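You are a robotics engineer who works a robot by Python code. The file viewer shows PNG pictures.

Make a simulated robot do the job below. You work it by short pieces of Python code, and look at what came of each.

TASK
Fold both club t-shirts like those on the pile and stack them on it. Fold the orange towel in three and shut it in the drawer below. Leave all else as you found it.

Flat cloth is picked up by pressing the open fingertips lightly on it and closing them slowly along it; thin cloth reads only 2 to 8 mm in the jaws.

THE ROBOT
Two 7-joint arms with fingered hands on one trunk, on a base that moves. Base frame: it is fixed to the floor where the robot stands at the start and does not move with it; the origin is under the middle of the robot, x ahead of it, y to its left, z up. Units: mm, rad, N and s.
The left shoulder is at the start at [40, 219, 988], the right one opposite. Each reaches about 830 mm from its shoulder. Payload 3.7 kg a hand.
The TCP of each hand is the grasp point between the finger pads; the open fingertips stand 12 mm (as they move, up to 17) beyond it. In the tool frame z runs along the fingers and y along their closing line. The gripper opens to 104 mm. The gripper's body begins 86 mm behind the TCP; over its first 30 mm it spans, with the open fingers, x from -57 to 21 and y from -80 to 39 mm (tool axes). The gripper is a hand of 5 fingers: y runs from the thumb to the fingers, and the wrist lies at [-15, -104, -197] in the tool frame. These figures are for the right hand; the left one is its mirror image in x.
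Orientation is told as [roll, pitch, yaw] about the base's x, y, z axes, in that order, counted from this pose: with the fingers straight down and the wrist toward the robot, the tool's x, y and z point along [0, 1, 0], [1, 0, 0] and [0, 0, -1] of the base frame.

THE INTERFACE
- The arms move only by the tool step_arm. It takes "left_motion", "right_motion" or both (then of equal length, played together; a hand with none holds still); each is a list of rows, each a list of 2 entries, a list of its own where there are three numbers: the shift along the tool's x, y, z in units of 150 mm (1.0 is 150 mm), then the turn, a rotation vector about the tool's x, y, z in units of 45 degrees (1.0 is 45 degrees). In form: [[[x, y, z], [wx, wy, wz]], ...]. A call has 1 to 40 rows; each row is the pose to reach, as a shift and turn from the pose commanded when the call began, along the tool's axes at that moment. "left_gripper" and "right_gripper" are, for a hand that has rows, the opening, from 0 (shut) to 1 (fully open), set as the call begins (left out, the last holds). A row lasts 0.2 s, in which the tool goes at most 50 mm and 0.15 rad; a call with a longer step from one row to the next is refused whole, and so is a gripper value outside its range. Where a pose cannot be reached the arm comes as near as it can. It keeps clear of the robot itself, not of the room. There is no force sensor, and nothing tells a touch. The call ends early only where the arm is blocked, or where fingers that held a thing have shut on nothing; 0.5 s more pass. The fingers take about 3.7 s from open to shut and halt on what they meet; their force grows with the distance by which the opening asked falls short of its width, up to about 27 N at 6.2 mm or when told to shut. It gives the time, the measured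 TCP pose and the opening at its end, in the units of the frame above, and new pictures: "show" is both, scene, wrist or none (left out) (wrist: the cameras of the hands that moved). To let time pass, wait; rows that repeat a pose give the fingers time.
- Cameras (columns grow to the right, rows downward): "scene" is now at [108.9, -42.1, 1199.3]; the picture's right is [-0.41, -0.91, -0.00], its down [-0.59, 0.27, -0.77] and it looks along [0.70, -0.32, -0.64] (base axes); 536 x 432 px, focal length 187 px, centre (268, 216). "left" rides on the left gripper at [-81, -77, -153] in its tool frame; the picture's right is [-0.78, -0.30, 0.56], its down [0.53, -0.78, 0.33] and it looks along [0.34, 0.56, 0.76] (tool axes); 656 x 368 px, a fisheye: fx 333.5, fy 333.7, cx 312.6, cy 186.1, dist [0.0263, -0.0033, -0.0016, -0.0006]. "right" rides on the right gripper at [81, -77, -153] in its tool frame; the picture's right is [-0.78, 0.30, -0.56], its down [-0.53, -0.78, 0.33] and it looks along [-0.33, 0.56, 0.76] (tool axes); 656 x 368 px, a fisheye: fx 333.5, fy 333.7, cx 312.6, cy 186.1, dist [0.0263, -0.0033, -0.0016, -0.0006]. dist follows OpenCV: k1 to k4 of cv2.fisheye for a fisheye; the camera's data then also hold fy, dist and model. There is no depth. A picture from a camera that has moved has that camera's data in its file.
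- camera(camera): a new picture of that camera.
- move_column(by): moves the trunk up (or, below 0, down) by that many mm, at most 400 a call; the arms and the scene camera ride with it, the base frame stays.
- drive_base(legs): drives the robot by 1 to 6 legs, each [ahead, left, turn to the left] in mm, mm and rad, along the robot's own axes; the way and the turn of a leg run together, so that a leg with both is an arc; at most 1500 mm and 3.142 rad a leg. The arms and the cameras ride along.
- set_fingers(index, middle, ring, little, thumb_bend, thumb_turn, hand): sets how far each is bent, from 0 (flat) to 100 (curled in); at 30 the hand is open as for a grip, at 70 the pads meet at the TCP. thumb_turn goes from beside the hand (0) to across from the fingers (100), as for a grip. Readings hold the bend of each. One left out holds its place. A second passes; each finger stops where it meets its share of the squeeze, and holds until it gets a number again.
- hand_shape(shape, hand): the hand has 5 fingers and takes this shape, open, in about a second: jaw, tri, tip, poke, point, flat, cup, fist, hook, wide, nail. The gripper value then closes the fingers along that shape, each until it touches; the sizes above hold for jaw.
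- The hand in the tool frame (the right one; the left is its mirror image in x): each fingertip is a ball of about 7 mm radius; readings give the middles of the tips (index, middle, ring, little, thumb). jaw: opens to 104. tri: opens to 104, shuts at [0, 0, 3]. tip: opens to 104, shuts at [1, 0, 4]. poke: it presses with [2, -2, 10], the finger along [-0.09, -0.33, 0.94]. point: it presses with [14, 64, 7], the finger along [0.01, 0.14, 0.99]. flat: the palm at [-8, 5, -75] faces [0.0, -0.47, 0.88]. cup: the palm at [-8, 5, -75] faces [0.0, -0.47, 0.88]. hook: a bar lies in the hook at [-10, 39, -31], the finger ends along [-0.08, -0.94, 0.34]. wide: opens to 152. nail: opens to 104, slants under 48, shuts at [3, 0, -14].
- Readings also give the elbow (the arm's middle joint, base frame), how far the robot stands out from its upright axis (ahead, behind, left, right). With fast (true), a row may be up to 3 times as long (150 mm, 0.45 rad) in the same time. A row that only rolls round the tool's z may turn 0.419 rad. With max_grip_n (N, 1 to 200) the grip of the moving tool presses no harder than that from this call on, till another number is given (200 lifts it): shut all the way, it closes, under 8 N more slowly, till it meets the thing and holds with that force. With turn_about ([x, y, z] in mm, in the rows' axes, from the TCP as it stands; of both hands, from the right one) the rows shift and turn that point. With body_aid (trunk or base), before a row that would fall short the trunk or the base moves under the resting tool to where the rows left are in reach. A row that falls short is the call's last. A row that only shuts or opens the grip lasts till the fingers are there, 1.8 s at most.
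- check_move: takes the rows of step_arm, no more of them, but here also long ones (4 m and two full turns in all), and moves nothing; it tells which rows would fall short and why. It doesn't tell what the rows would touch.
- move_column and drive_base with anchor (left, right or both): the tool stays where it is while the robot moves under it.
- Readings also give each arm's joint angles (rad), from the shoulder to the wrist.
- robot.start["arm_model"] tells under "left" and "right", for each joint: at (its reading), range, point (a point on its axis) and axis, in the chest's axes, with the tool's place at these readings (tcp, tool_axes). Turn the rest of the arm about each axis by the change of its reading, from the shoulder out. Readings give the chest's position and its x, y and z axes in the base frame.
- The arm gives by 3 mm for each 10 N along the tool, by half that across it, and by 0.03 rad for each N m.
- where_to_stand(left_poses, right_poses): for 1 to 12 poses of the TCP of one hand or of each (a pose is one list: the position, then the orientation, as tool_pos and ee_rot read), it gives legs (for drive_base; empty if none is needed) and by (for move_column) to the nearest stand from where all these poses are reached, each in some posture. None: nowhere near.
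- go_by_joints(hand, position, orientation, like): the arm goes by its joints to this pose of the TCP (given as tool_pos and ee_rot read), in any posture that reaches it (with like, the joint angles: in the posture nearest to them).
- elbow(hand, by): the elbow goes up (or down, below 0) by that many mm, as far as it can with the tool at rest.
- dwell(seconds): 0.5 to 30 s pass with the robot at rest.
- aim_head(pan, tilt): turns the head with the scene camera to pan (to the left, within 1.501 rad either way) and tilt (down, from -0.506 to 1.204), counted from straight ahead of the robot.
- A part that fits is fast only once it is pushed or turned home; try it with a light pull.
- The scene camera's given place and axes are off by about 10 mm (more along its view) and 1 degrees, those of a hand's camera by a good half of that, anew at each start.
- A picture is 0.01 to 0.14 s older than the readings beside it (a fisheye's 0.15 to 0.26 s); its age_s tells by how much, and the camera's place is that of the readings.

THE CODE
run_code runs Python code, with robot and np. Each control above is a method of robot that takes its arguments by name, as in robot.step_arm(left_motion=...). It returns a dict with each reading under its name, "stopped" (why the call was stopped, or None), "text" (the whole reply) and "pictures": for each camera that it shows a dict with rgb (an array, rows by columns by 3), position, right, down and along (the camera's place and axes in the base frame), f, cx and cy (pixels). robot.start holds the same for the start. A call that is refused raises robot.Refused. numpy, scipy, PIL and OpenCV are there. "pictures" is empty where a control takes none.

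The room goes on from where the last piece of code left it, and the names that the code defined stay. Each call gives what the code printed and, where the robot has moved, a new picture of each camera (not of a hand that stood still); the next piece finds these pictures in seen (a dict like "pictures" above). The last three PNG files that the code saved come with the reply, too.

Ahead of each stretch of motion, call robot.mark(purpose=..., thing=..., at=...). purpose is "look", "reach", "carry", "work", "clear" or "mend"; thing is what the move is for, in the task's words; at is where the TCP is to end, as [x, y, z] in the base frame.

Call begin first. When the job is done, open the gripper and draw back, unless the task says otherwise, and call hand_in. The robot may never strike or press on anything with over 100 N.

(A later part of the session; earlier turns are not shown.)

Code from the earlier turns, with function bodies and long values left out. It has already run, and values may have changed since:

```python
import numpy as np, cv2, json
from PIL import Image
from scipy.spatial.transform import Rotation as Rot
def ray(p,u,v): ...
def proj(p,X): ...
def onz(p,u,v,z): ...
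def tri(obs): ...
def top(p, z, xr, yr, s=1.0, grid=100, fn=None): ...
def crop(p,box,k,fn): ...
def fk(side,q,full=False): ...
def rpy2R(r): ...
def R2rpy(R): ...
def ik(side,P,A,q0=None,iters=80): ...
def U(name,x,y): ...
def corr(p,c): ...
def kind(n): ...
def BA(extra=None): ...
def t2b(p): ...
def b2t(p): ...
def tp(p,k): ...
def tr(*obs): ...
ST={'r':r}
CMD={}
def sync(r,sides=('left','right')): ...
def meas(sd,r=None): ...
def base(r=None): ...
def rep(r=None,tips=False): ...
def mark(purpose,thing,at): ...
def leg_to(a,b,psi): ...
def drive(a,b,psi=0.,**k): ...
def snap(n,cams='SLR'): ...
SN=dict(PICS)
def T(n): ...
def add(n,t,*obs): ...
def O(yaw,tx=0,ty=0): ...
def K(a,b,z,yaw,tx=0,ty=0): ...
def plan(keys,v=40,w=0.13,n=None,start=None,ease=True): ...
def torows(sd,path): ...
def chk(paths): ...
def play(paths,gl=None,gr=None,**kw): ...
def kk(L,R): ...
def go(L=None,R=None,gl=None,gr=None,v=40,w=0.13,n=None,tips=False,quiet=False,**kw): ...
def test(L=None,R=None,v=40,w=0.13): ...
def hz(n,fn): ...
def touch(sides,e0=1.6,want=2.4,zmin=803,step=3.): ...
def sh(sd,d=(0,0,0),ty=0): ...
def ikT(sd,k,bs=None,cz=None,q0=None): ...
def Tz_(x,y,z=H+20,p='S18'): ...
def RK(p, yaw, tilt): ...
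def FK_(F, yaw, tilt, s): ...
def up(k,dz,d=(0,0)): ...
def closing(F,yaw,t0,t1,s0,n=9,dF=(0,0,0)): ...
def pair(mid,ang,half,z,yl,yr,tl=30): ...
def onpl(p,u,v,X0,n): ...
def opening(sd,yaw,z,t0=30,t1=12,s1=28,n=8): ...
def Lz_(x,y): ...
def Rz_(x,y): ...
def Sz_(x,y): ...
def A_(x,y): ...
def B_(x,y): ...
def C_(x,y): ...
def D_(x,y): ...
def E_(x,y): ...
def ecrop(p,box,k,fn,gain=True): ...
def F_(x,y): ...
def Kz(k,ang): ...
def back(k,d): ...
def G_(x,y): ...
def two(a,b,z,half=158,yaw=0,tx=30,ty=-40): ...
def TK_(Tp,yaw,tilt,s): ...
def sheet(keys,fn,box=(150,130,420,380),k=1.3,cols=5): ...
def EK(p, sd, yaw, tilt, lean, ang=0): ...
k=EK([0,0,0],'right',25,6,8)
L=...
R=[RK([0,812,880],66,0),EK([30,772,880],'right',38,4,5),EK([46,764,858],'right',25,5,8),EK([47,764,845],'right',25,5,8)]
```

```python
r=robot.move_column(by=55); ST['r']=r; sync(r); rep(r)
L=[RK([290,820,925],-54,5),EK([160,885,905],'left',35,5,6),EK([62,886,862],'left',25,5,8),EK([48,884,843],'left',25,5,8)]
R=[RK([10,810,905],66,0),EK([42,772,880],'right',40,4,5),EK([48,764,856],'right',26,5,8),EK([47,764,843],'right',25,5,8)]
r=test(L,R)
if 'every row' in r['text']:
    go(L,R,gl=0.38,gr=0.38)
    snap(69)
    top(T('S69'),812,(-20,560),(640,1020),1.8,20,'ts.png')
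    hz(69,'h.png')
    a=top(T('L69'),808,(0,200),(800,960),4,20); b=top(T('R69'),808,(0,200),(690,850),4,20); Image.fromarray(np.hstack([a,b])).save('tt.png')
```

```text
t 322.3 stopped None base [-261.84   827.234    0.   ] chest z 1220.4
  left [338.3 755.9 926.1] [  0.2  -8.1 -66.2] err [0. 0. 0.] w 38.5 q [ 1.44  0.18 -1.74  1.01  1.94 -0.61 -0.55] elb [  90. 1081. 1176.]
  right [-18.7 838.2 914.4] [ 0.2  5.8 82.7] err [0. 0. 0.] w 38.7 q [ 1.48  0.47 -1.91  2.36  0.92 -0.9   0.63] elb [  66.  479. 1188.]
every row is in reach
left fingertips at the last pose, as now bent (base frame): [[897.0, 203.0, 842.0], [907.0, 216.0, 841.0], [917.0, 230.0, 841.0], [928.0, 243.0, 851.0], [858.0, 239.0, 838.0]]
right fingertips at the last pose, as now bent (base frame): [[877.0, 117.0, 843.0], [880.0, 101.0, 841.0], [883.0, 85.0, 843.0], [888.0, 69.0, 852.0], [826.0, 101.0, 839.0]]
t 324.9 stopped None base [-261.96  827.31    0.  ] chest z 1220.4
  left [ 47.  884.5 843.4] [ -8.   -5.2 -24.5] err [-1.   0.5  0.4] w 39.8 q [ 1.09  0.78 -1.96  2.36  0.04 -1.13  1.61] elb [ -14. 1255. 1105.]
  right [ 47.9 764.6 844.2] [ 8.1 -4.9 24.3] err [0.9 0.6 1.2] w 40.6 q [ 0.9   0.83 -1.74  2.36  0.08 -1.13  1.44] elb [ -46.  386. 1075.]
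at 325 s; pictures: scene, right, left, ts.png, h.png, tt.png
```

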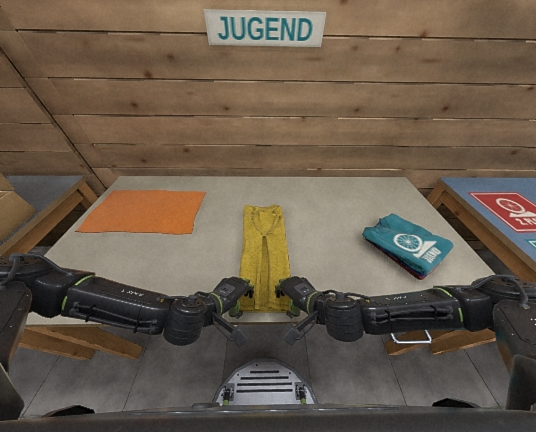

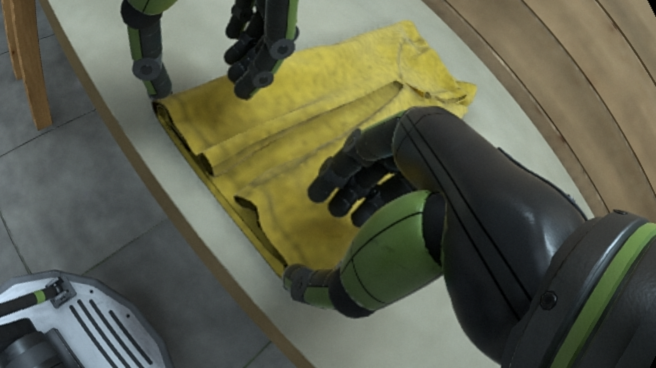

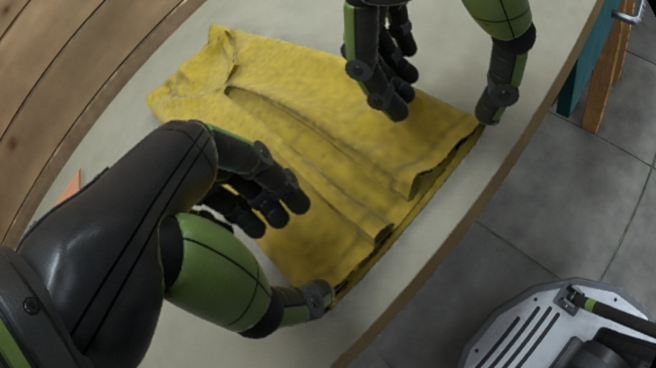

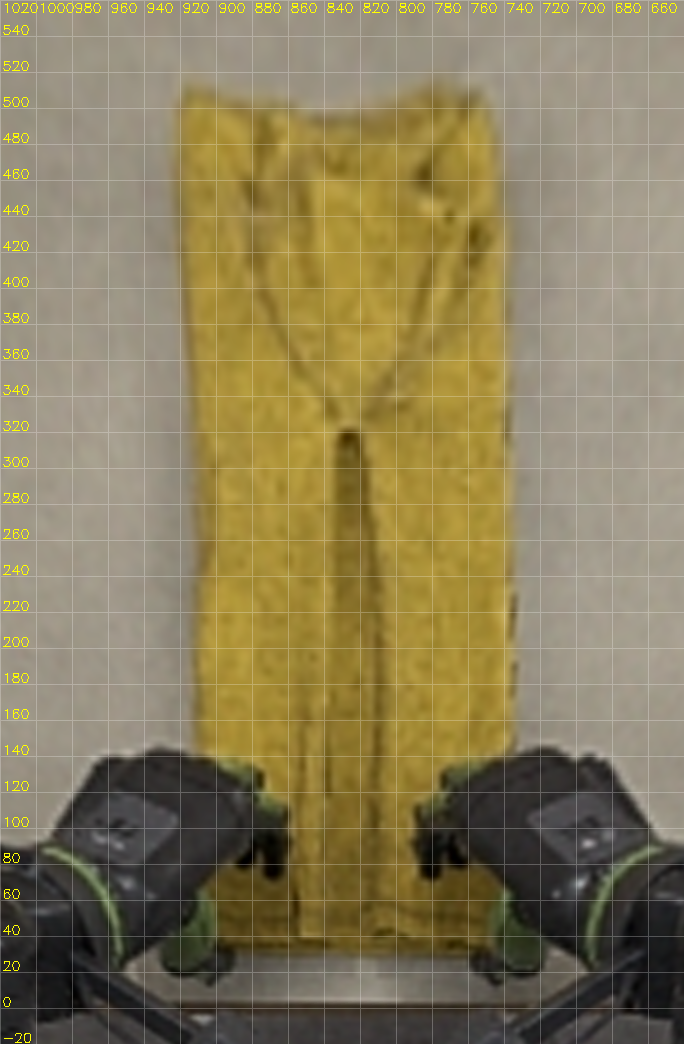

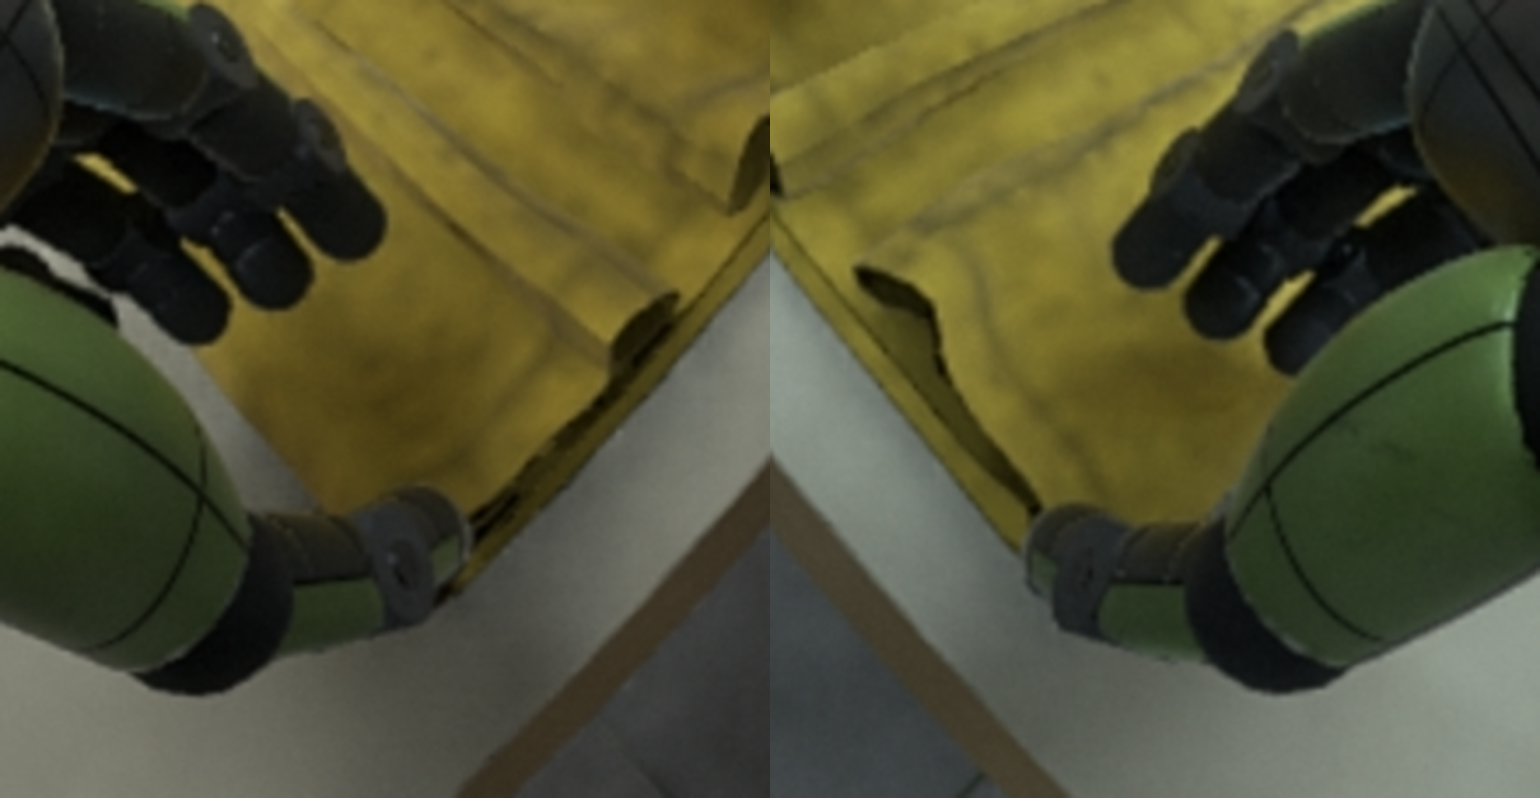

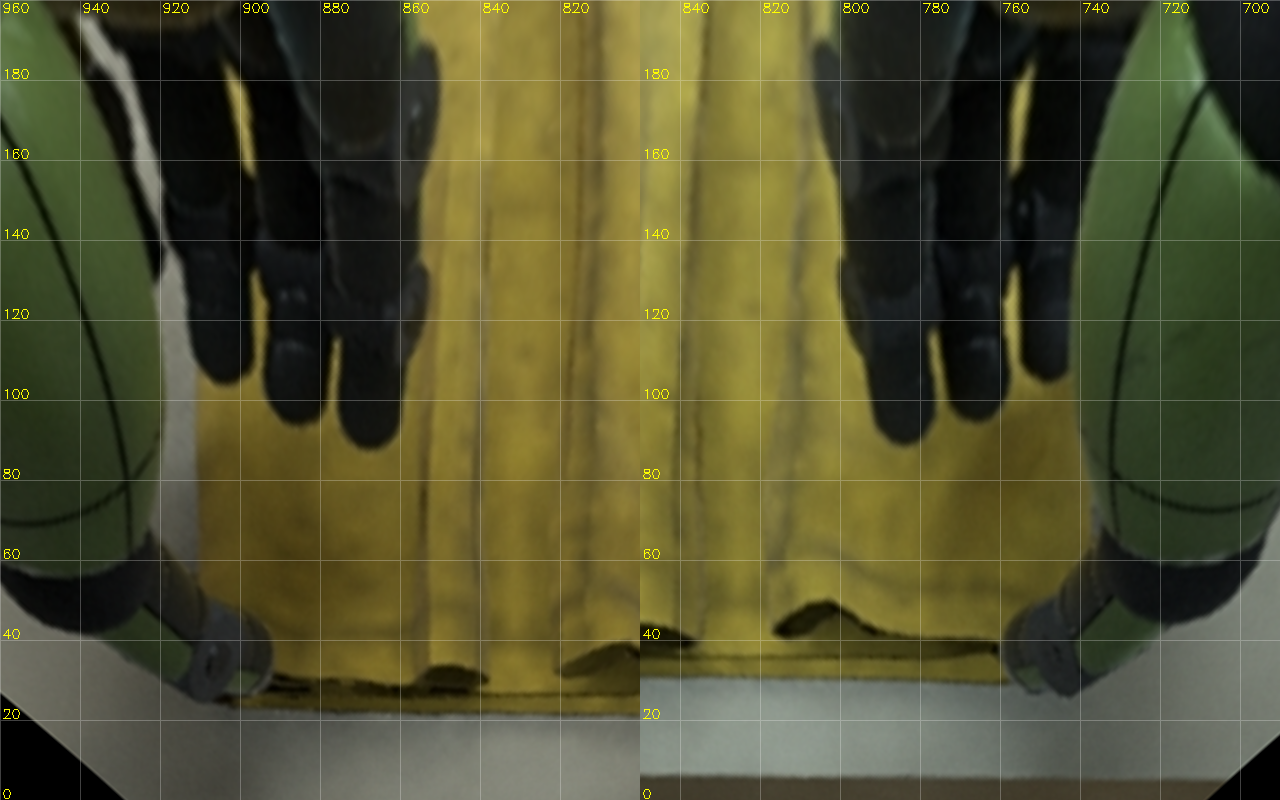

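```python
mark('reach','yellow t-shirt',(40,884,815))
go([EK([40,884,819],'left',25,5,8)],[EK([44,765,819],'right',25,5,8)],v=16,quiet=True)
touch(['left','right'],e0=0.4,want=2.6)
snap(70,'LR')
mark('work','yellow t-shirt',(58,876,814))
def shh(sd,d,dz=0):
    P,A=CMD[sd]; y=A[:,1].copy(); y[2]=0; y/=np.linalg.norm(y); return (P+y*d+[0,0,dz],A)
go([shh('left',19,-1.5)],[shh('right',19,-1.5)],gl=0,gr=0,n=8,tips=True)
snap(71); hz(70,'h0.png'); hz(71,'h.png')
```

```text
touch {'left': (np.float64(815.1), np.float64(811.0)), 'right': (np.float64(815.4), np.float64(811.0))}
t 329.5 stopped None base [-261.84   827.234    0.   ] chest z 1220.7
  left [ 58.3 875.7 816.3] [ -7.9  -5.7 -24.3] err [ 0.9 -0.5  6.8] w 0.0 q [ 1.05  0.73 -1.96  2.25 -0.01 -1.08  1.64] elb [ -10. 1242. 1091.]
     tips [[-7.0, 2.5, 3.3], [10.7, 2.8, 3.8], [28.1, 2.8, -0.5], [42.3, 2.5, -11.3], [-1.1, -11.6, 3.8]] [70.0, 71.0, 71.0, 72.0, 70.0, 100.0]
  right [ 63.1 775.1 816.5] [ 7.9 -5.5 24.5] err [1.8 2.3 7. ] w 0.0 q [ 0.87  0.77 -1.75  2.24  0.04 -1.06  1.45] elb [ -41.  400. 1063.]
     tips [[7.3, 4.3, 5.1], [-10.9, 4.4, 3.2], [-27.3, 1.9, -0.5], [-42.0, 2.2, -11.8], [0.1, -10.3, 5.2]] [69.0, 71.0, 71.0, 72.0, 70.0, 100.0]
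at 331 s; pictures: scene, right, left, h0.png, h.png
```

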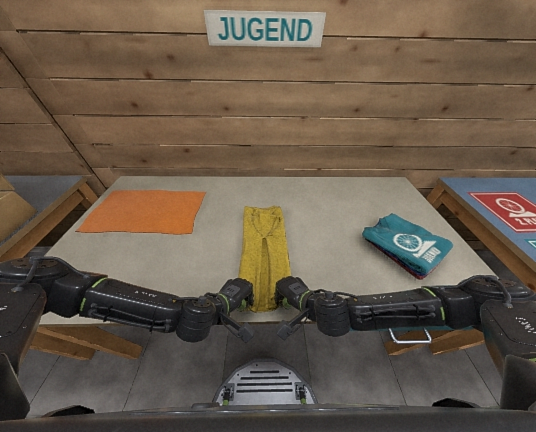

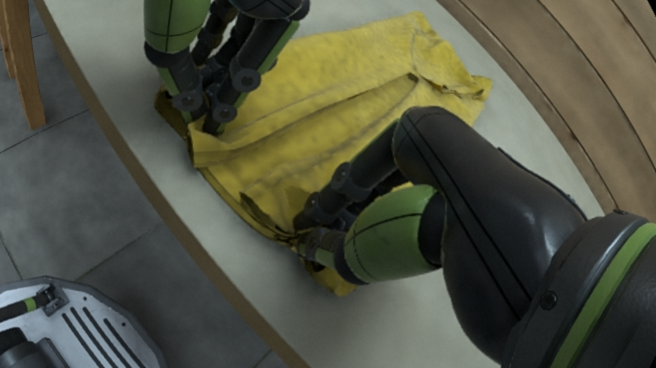

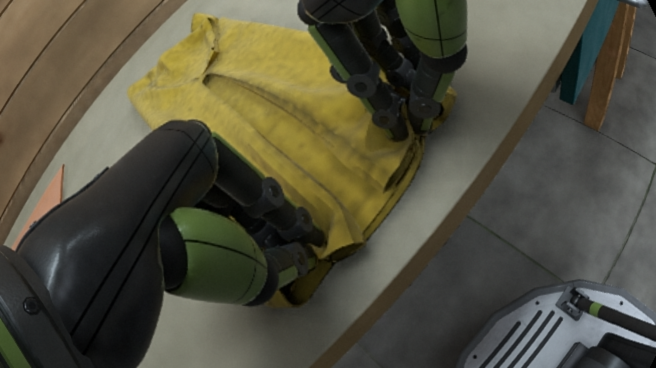

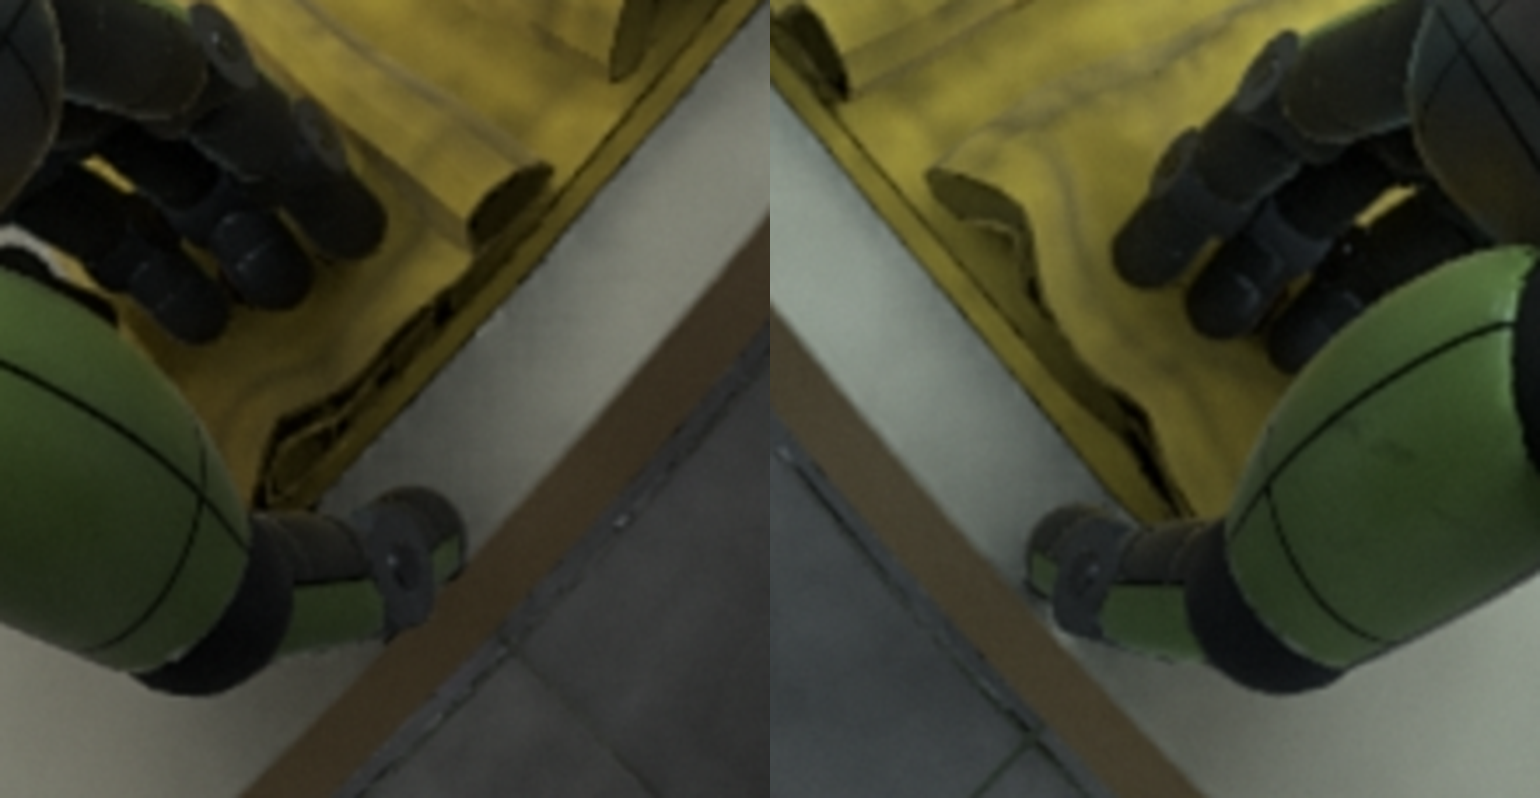

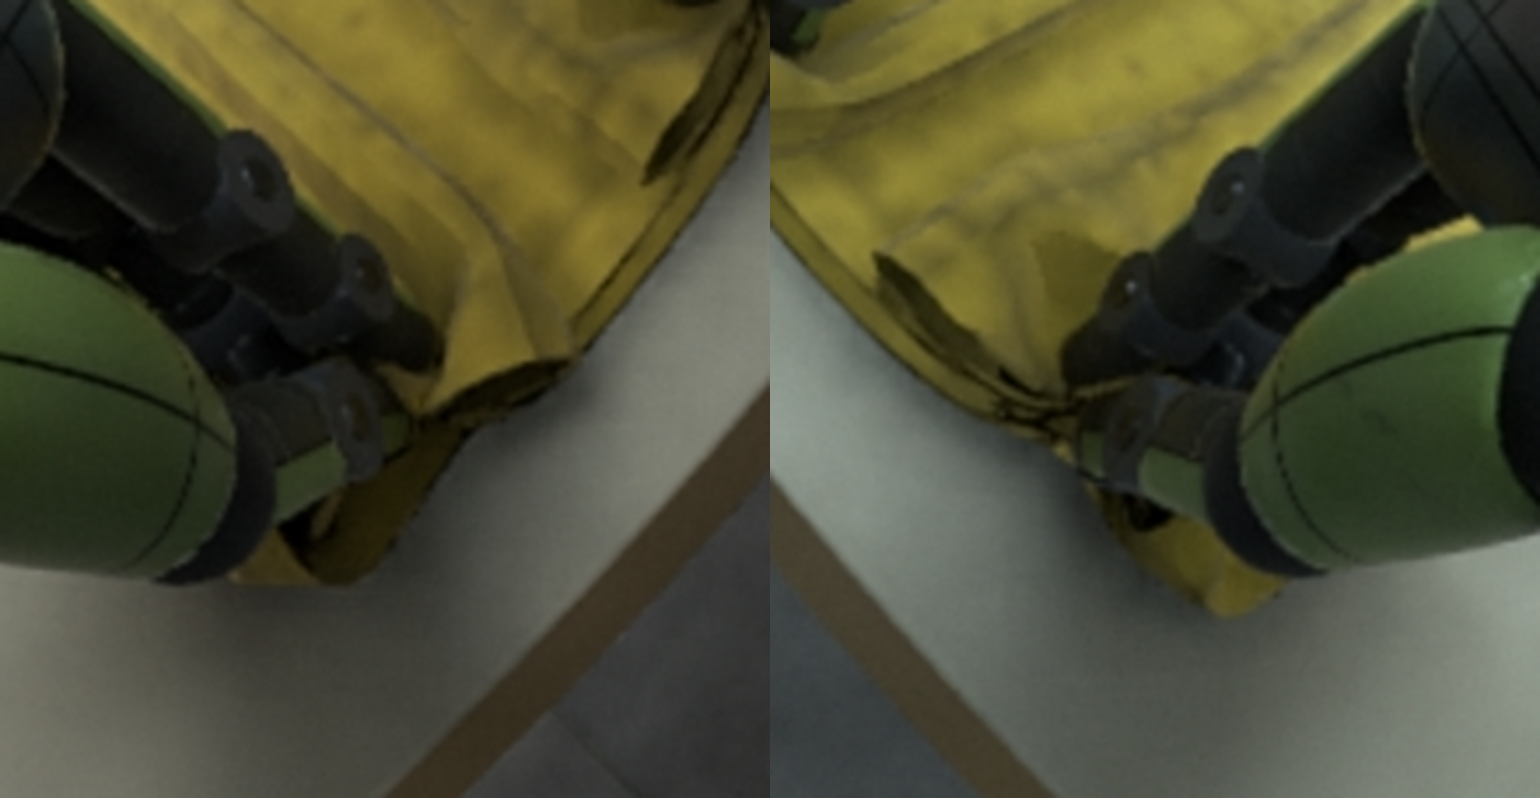

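```python
mark('work','yellow t-shirt',(78,878,862))
go([EK([62,877,830],'left',25,5,8),EK([78,879,862],'left',25,4,8)],[EK([64,773,830],'right',25,5,8),EK([80,771,862],'right',25,4,8)],v=18,tips=True)
snap(72); hz(72,'h.png')
top(T('S72'),812,(-20,560),(640,1020),1.8,20,'ts.png')
```

```text
t 332.8 stopped None base [-261.96  827.31    0.  ] chest z 1220.9
  left [ 77.8 880.3 861.7] [ -7.8  -4.3 -24.6] err [-0.2  1.3 -0.3] w 0.0 q [ 1.2   0.76 -1.93  2.32  0.2  -1.08  1.57] elb [   1. 1250. 1127.]
     tips [[-6.5, 1.6, 3.7], [7.4, 4.8, 5.9], [26.8, -3.5, -1.9], [42.3, 2.5, -11.3], [0.9, -3.7, 2.6]] [70.0, 70.0, 73.0, 72.0, 70.0, 100.0]
  right [ 80.7 771.7 862.9] [ 7.9 -4.2 24.4] err [0.7 0.7 0.9] w 0.0 q [ 1.01  0.79 -1.71  2.31  0.24 -1.11  1.4 ] elb [ -24.  394. 1093.]
     tips [[7.0, 4.8, 4.1], [-9.7, 5.1, 2.9], [-27.7, -4.3, -2.3], [-42.0, 2.2, -11.8], [-1.1, -5.1, 3.6]] [69.0, 71.0, 73.0, 72.0, 70.0, 100.0]
at 333 s; pictures: scene, right, left, h.png, ts.png
```

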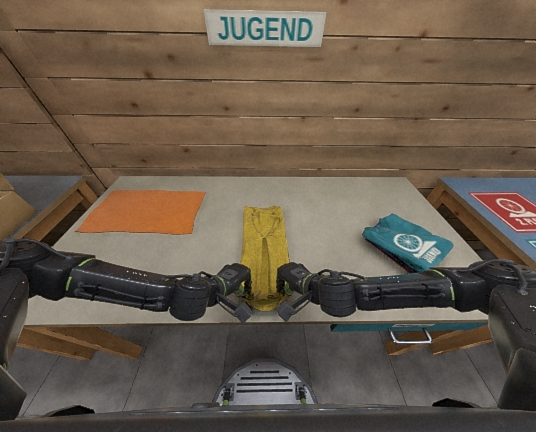

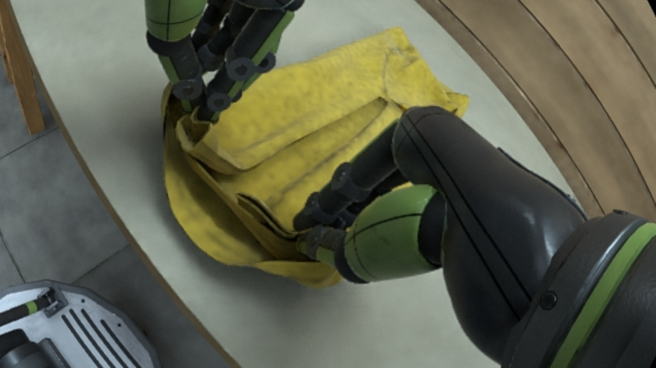

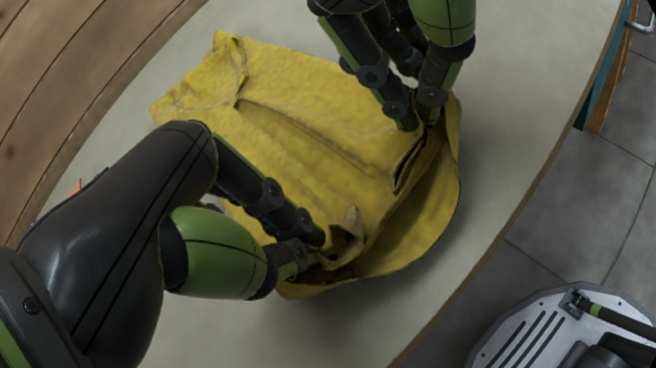

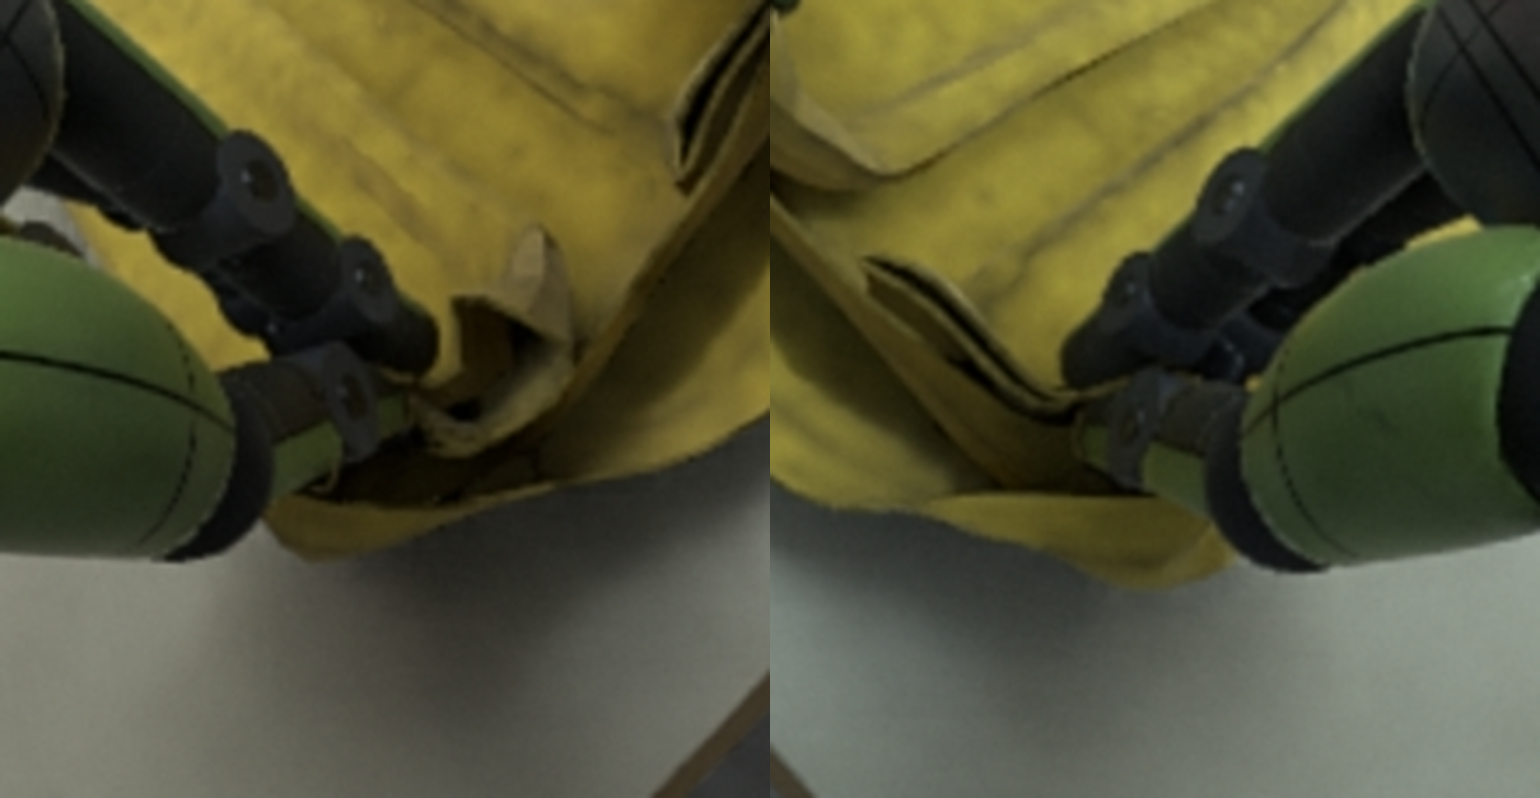

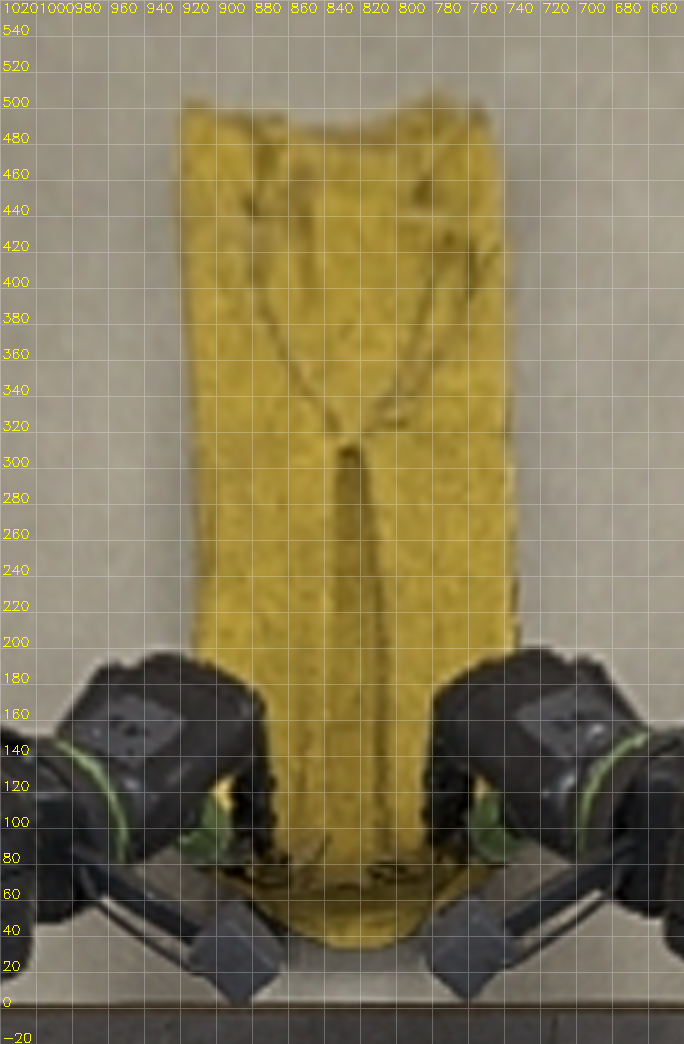

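```python
def pe(a,z,half,mid=826,yaw=25,tilt=4,lean=8): return EK([a,mid+half,z],'left',yaw,tilt,lean),EK([a,mid-half,z],'right',yaw,tilt,lean)
ks=[pe(122,920,56),pe(190,962,57,827,28)]
mark('work','yellow t-shirt',(470,888,856))
r=test([k[0] for k in ks],[k[1] for k in ks])
assert 'every row' in r['text']
go([k[0] for k in ks],[k[1] for k in ks],v=30,quiet=True)
drive(-183,830,0.)
snap(73)
hz(73,'h.png'); crop(SN['S73'],(180,150,360,340),5,'s.png')
```

```text
every row is in reach
left fingertips at the last pose, as now bent (base frame): [[1015.0, 185.0, 960.0], [1026.0, 194.0, 957.0], [1033.0, 216.0, 960.0], [1048.0, 225.0, 968.0], [1016.0, 195.0, 959.0]]
right fingertips at the last pose, as now bent (base frame): [[995.0, 89.0, 961.0], [1001.0, 72.0, 959.0], [995.0, 53.0, 961.0], [1006.0, 39.0, 969.0], [989.0, 79.0, 960.0]]
t 336.9 stopped None base [-186.051  826.211    0.001] chest z 1220.4
  left [268.  888.2 961.6] [ -8.   -3.7 -27.2] err [0. 0. 0.] w 0.0 q [ 1.57  0.76 -1.83  2.1   0.83 -0.86  1.21] elb [  98. 1254. 1217.]
  right [268.3 773.1 962.5] [ 7.9 -4.  27.7] err [0. 0. 0.] w 0.0 q [ 1.35  0.77 -1.57  2.1   0.83 -0.98  1.06] elb [  91.  402. 1169.]
at 337 s; pictures: scene, right, left, h.png, s.png
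```

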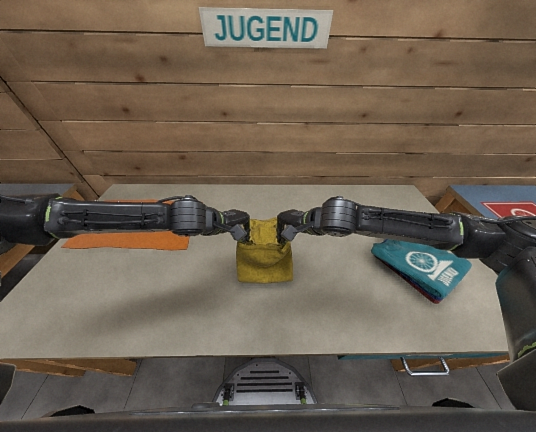

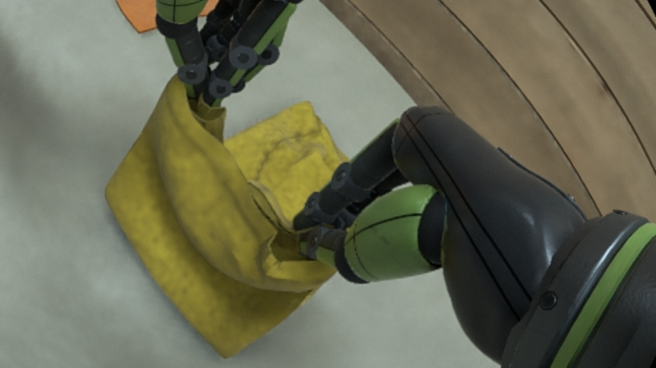

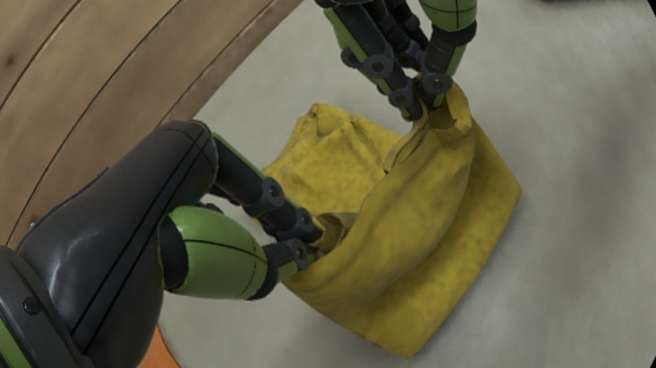

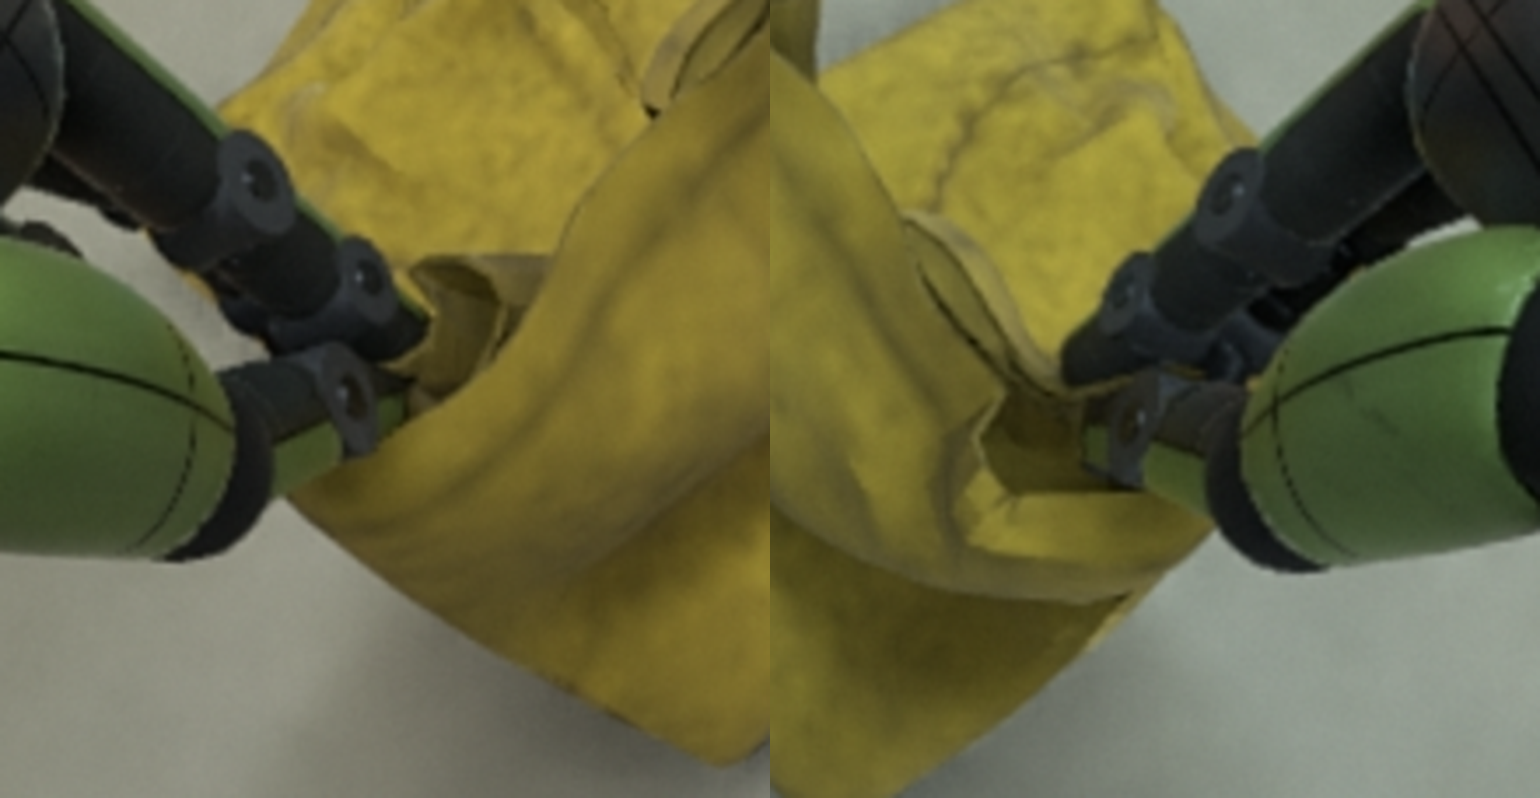

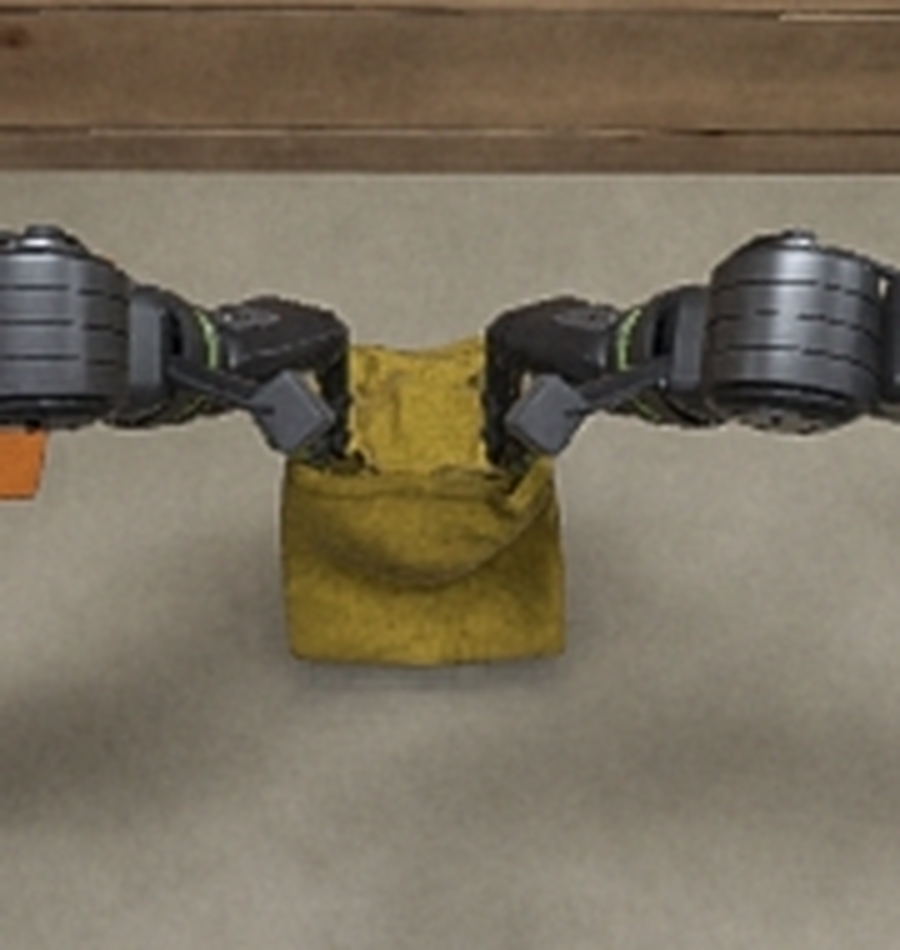

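```python
ks=[pe(340,952,57,831,30,2),pe(410,915,58,832,32,0),pe(455,872,58,833,33,-3),pe(468,856,58,833,33,-4)]
r=test([k[0] for k in ks],[k[1] for k in ks])
assert 'every row' in r['text']
go([k[0] for k in ks],[k[1] for k in ks],v=28)
snap(74)
hz(74,'h.png'); top(T('S74'),818,(200,560),(640,1020),2.5,20,'ts.png')
a=top(T('L74'),820,(240,560),(700,960),2.5,20); b=top(T('R74'),820,(240,560),(700,960),2.5,20); Image.fromarray(np.hstack([a,b])).save('tt.png')
```

```text
every row is in reach
left fingertips at the last pose, as now bent (base frame): [[1286.0, 130.0, 854.0], [1298.0, 138.0, 851.0], [1307.0, 159.0, 856.0], [1324.0, 166.0, 863.0], [1288.0, 140.0, 854.0]]
right fingertips at the last pose, as now bent (base frame): [[1266.0, 32.0, 854.0], [1273.0, 16.0, 851.0], [1270.0, -4.0, 856.0], [1283.0, -16.0, 863.0], [1260.0, 21.0, 854.0]]
t 340.6 stopped None base [-186.268  826.265    0.001] chest z 1223.6
  left [468.4 890.8 857.2] [ -8.    3.8 -33.6] err [ 0.4 -0.2  1.2] w 0.0 q [ 1.32  0.22 -1.68  0.73  1.75 -0.71 -0.14] elb [ 159. 1099. 1145.]
  right [468.2 774.6 856.7] [ 8.1  3.8 33.6] err [ 0.2 -0.4  0.7] w 0.0 q [ 1.25  0.2  -1.47  0.71  1.55 -0.78 -0.13] elb [ 154.  565. 1127.]
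at 342 s; pictures: scene, right, left, h.png, ts.png, tt.png
```

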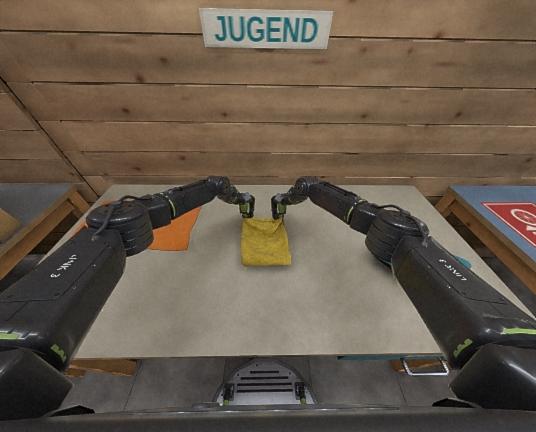

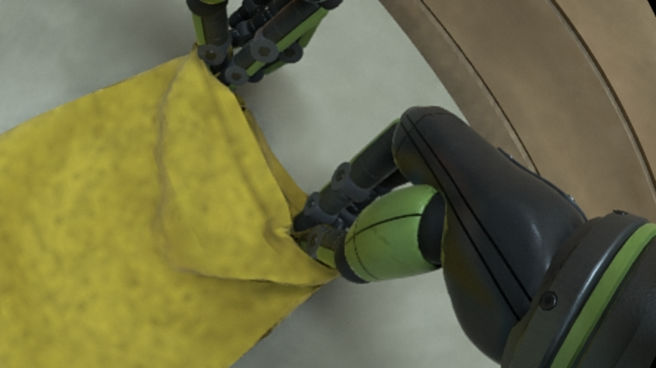

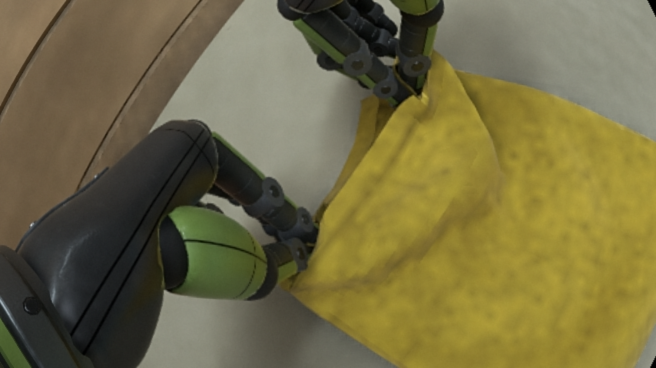

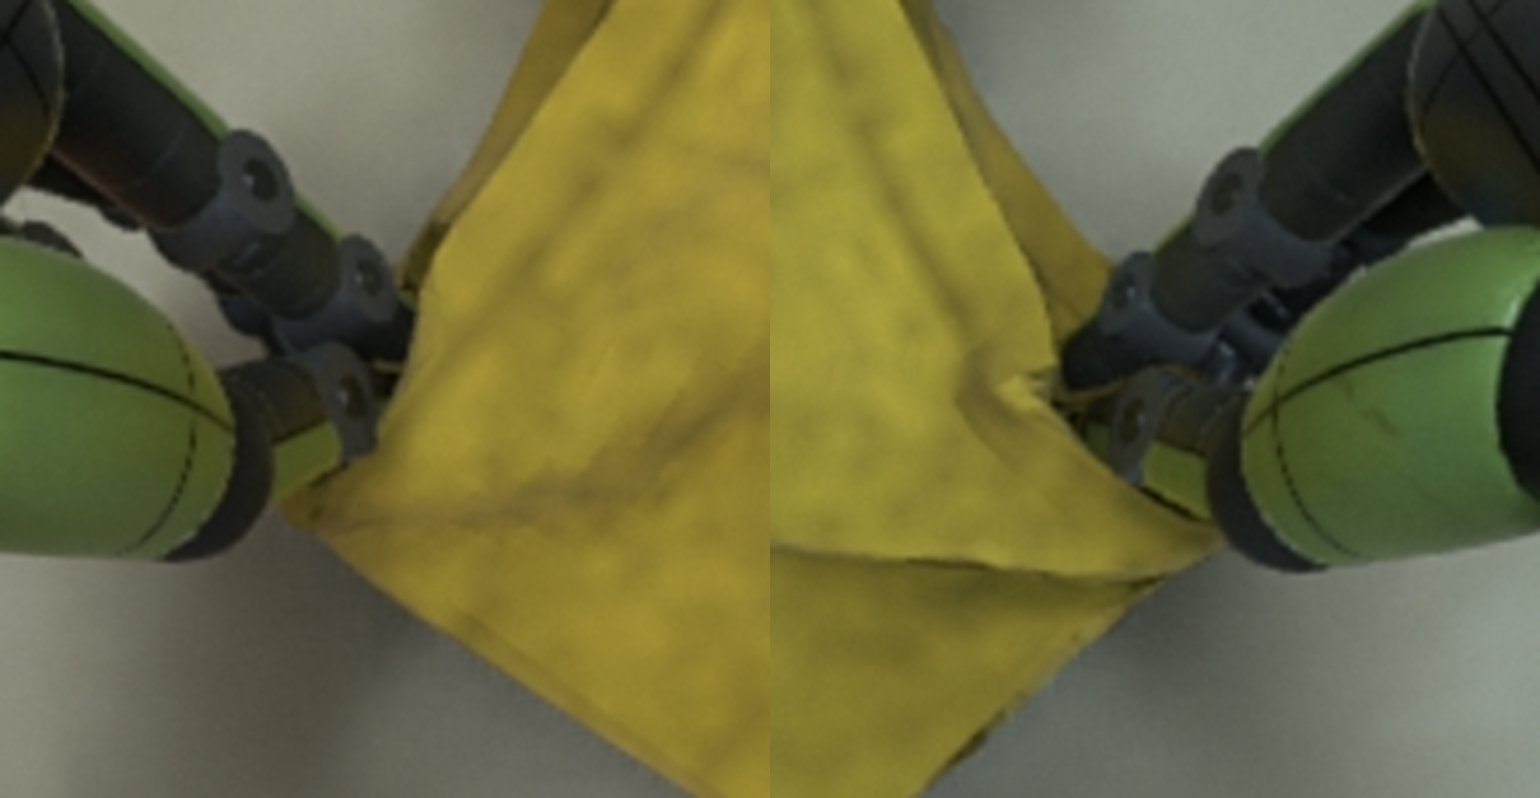

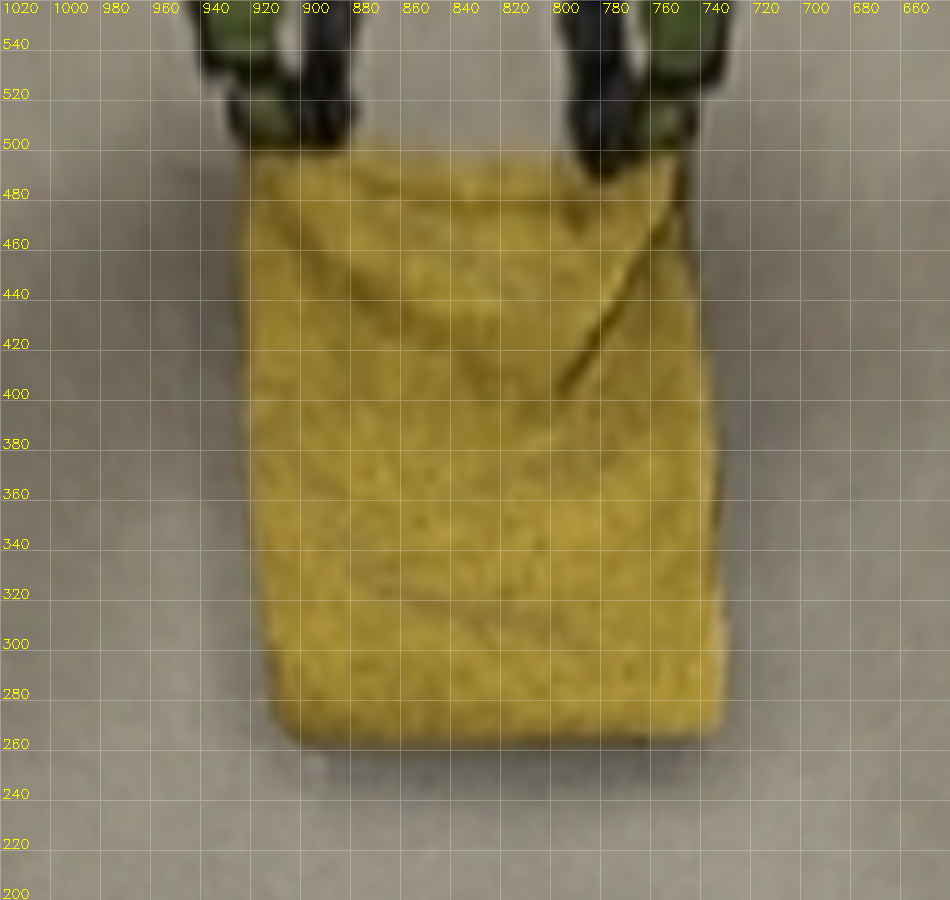

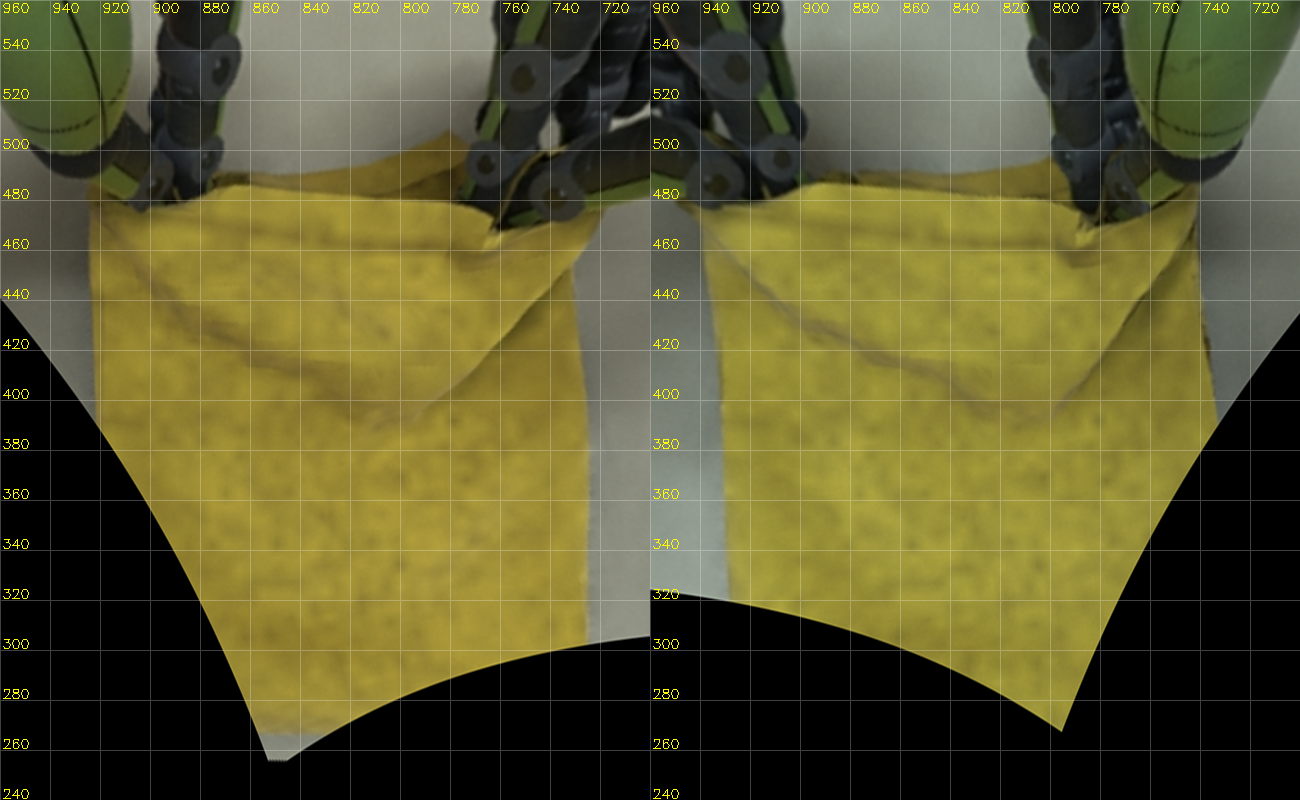

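```python
k=pe(482,838,59,833,33,-2)
def rel(sd,k,n=6):
    out=[]
    s_=1 if sd=='right' else -1
    P,A=k; T0=P-6*A[:,1]+4*A[:,2]
    for i in range(1,n+1):
        u=i/n; A2=EK([0,0,0],sd,33,-2+12*u,8)[1]
        out.append((T0+np.array([8,-s_*3,0])*u+(6+16*u)*A2[:,1]-4*A2[:,2],A2))
    return out
Lr,Rr=rel('left',k[0]),rel('right',k[1])
Lo=[up(Lr[-1],6,(16,5)),up(Lr[-1],35,(22,14))]; Ro=[up(Rr[-1],6,(16,-5)),up(Rr[-1],35,(22,-14))]
r=chk({'left':[k[0]]+Lr+Lo,'right':[k[1]]+Rr+Ro}); print(r['text'][:300])
assert 'every row' in r['text']
mark('work','yellow t-shirt',k[0][0])
go([k[0]],[k[1]],v=12,quiet=True)
mark('clear','yellow t-shirt',Lo[-1][0])
play({'left':Lr,'right':Rr},gl=0.3,gr=0.3)
go(Lo,Ro,v=16)
snap(75)
hz(75,'h.png'); top(T('S75'),818,(200,560),(640,1020),2.5,20,'ts.png')
a=top(T('L75'),820,(240,560),(700,960),2.5,20); b=top(T('R75'),820,(240,560),(700,960),2.5,20); Image.fromarray(np.hstack([a,b])).save('tt.png')
```

```text
every row is in reach
left fingertips at the last pose, as now bent (base frame): [[1345.0, 128.0, 875.0], [1357.0, 135.0, 873.0], [1364.0, 156.0, 876.0], [1380.0, 166.0, 884.0], [1346.0, 137.0, 874.0]]
right fingertips at the last pose, as now bent (base frame): [[1320.0, 9.0, 876.0], [1327.0, -6.0
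t 351.7 stopped None base [-186.268  826.265    0.001] chest z 1223.6
  left [524.4 900.7 877.6] [ -7.9  -9.7 -31.8] err [-0.3 -0.7  0.7] w 31.5 q [ 1.25  0.2  -1.46  0.55  1.83 -0.58 -0.45] elb [ 155. 1090. 1127.]
  right [524.8 763.8 878.6] [ 8.3 -9.8 31.5] err [ 0.  -0.8  1.7] w 32.5 q [ 1.21  0.17 -1.28  0.53  1.65 -0.63 -0.43] elb [ 152.  576. 1117.]
at 352 s; pictures: scene, right, left, h.png, ts.png, tt.png
```

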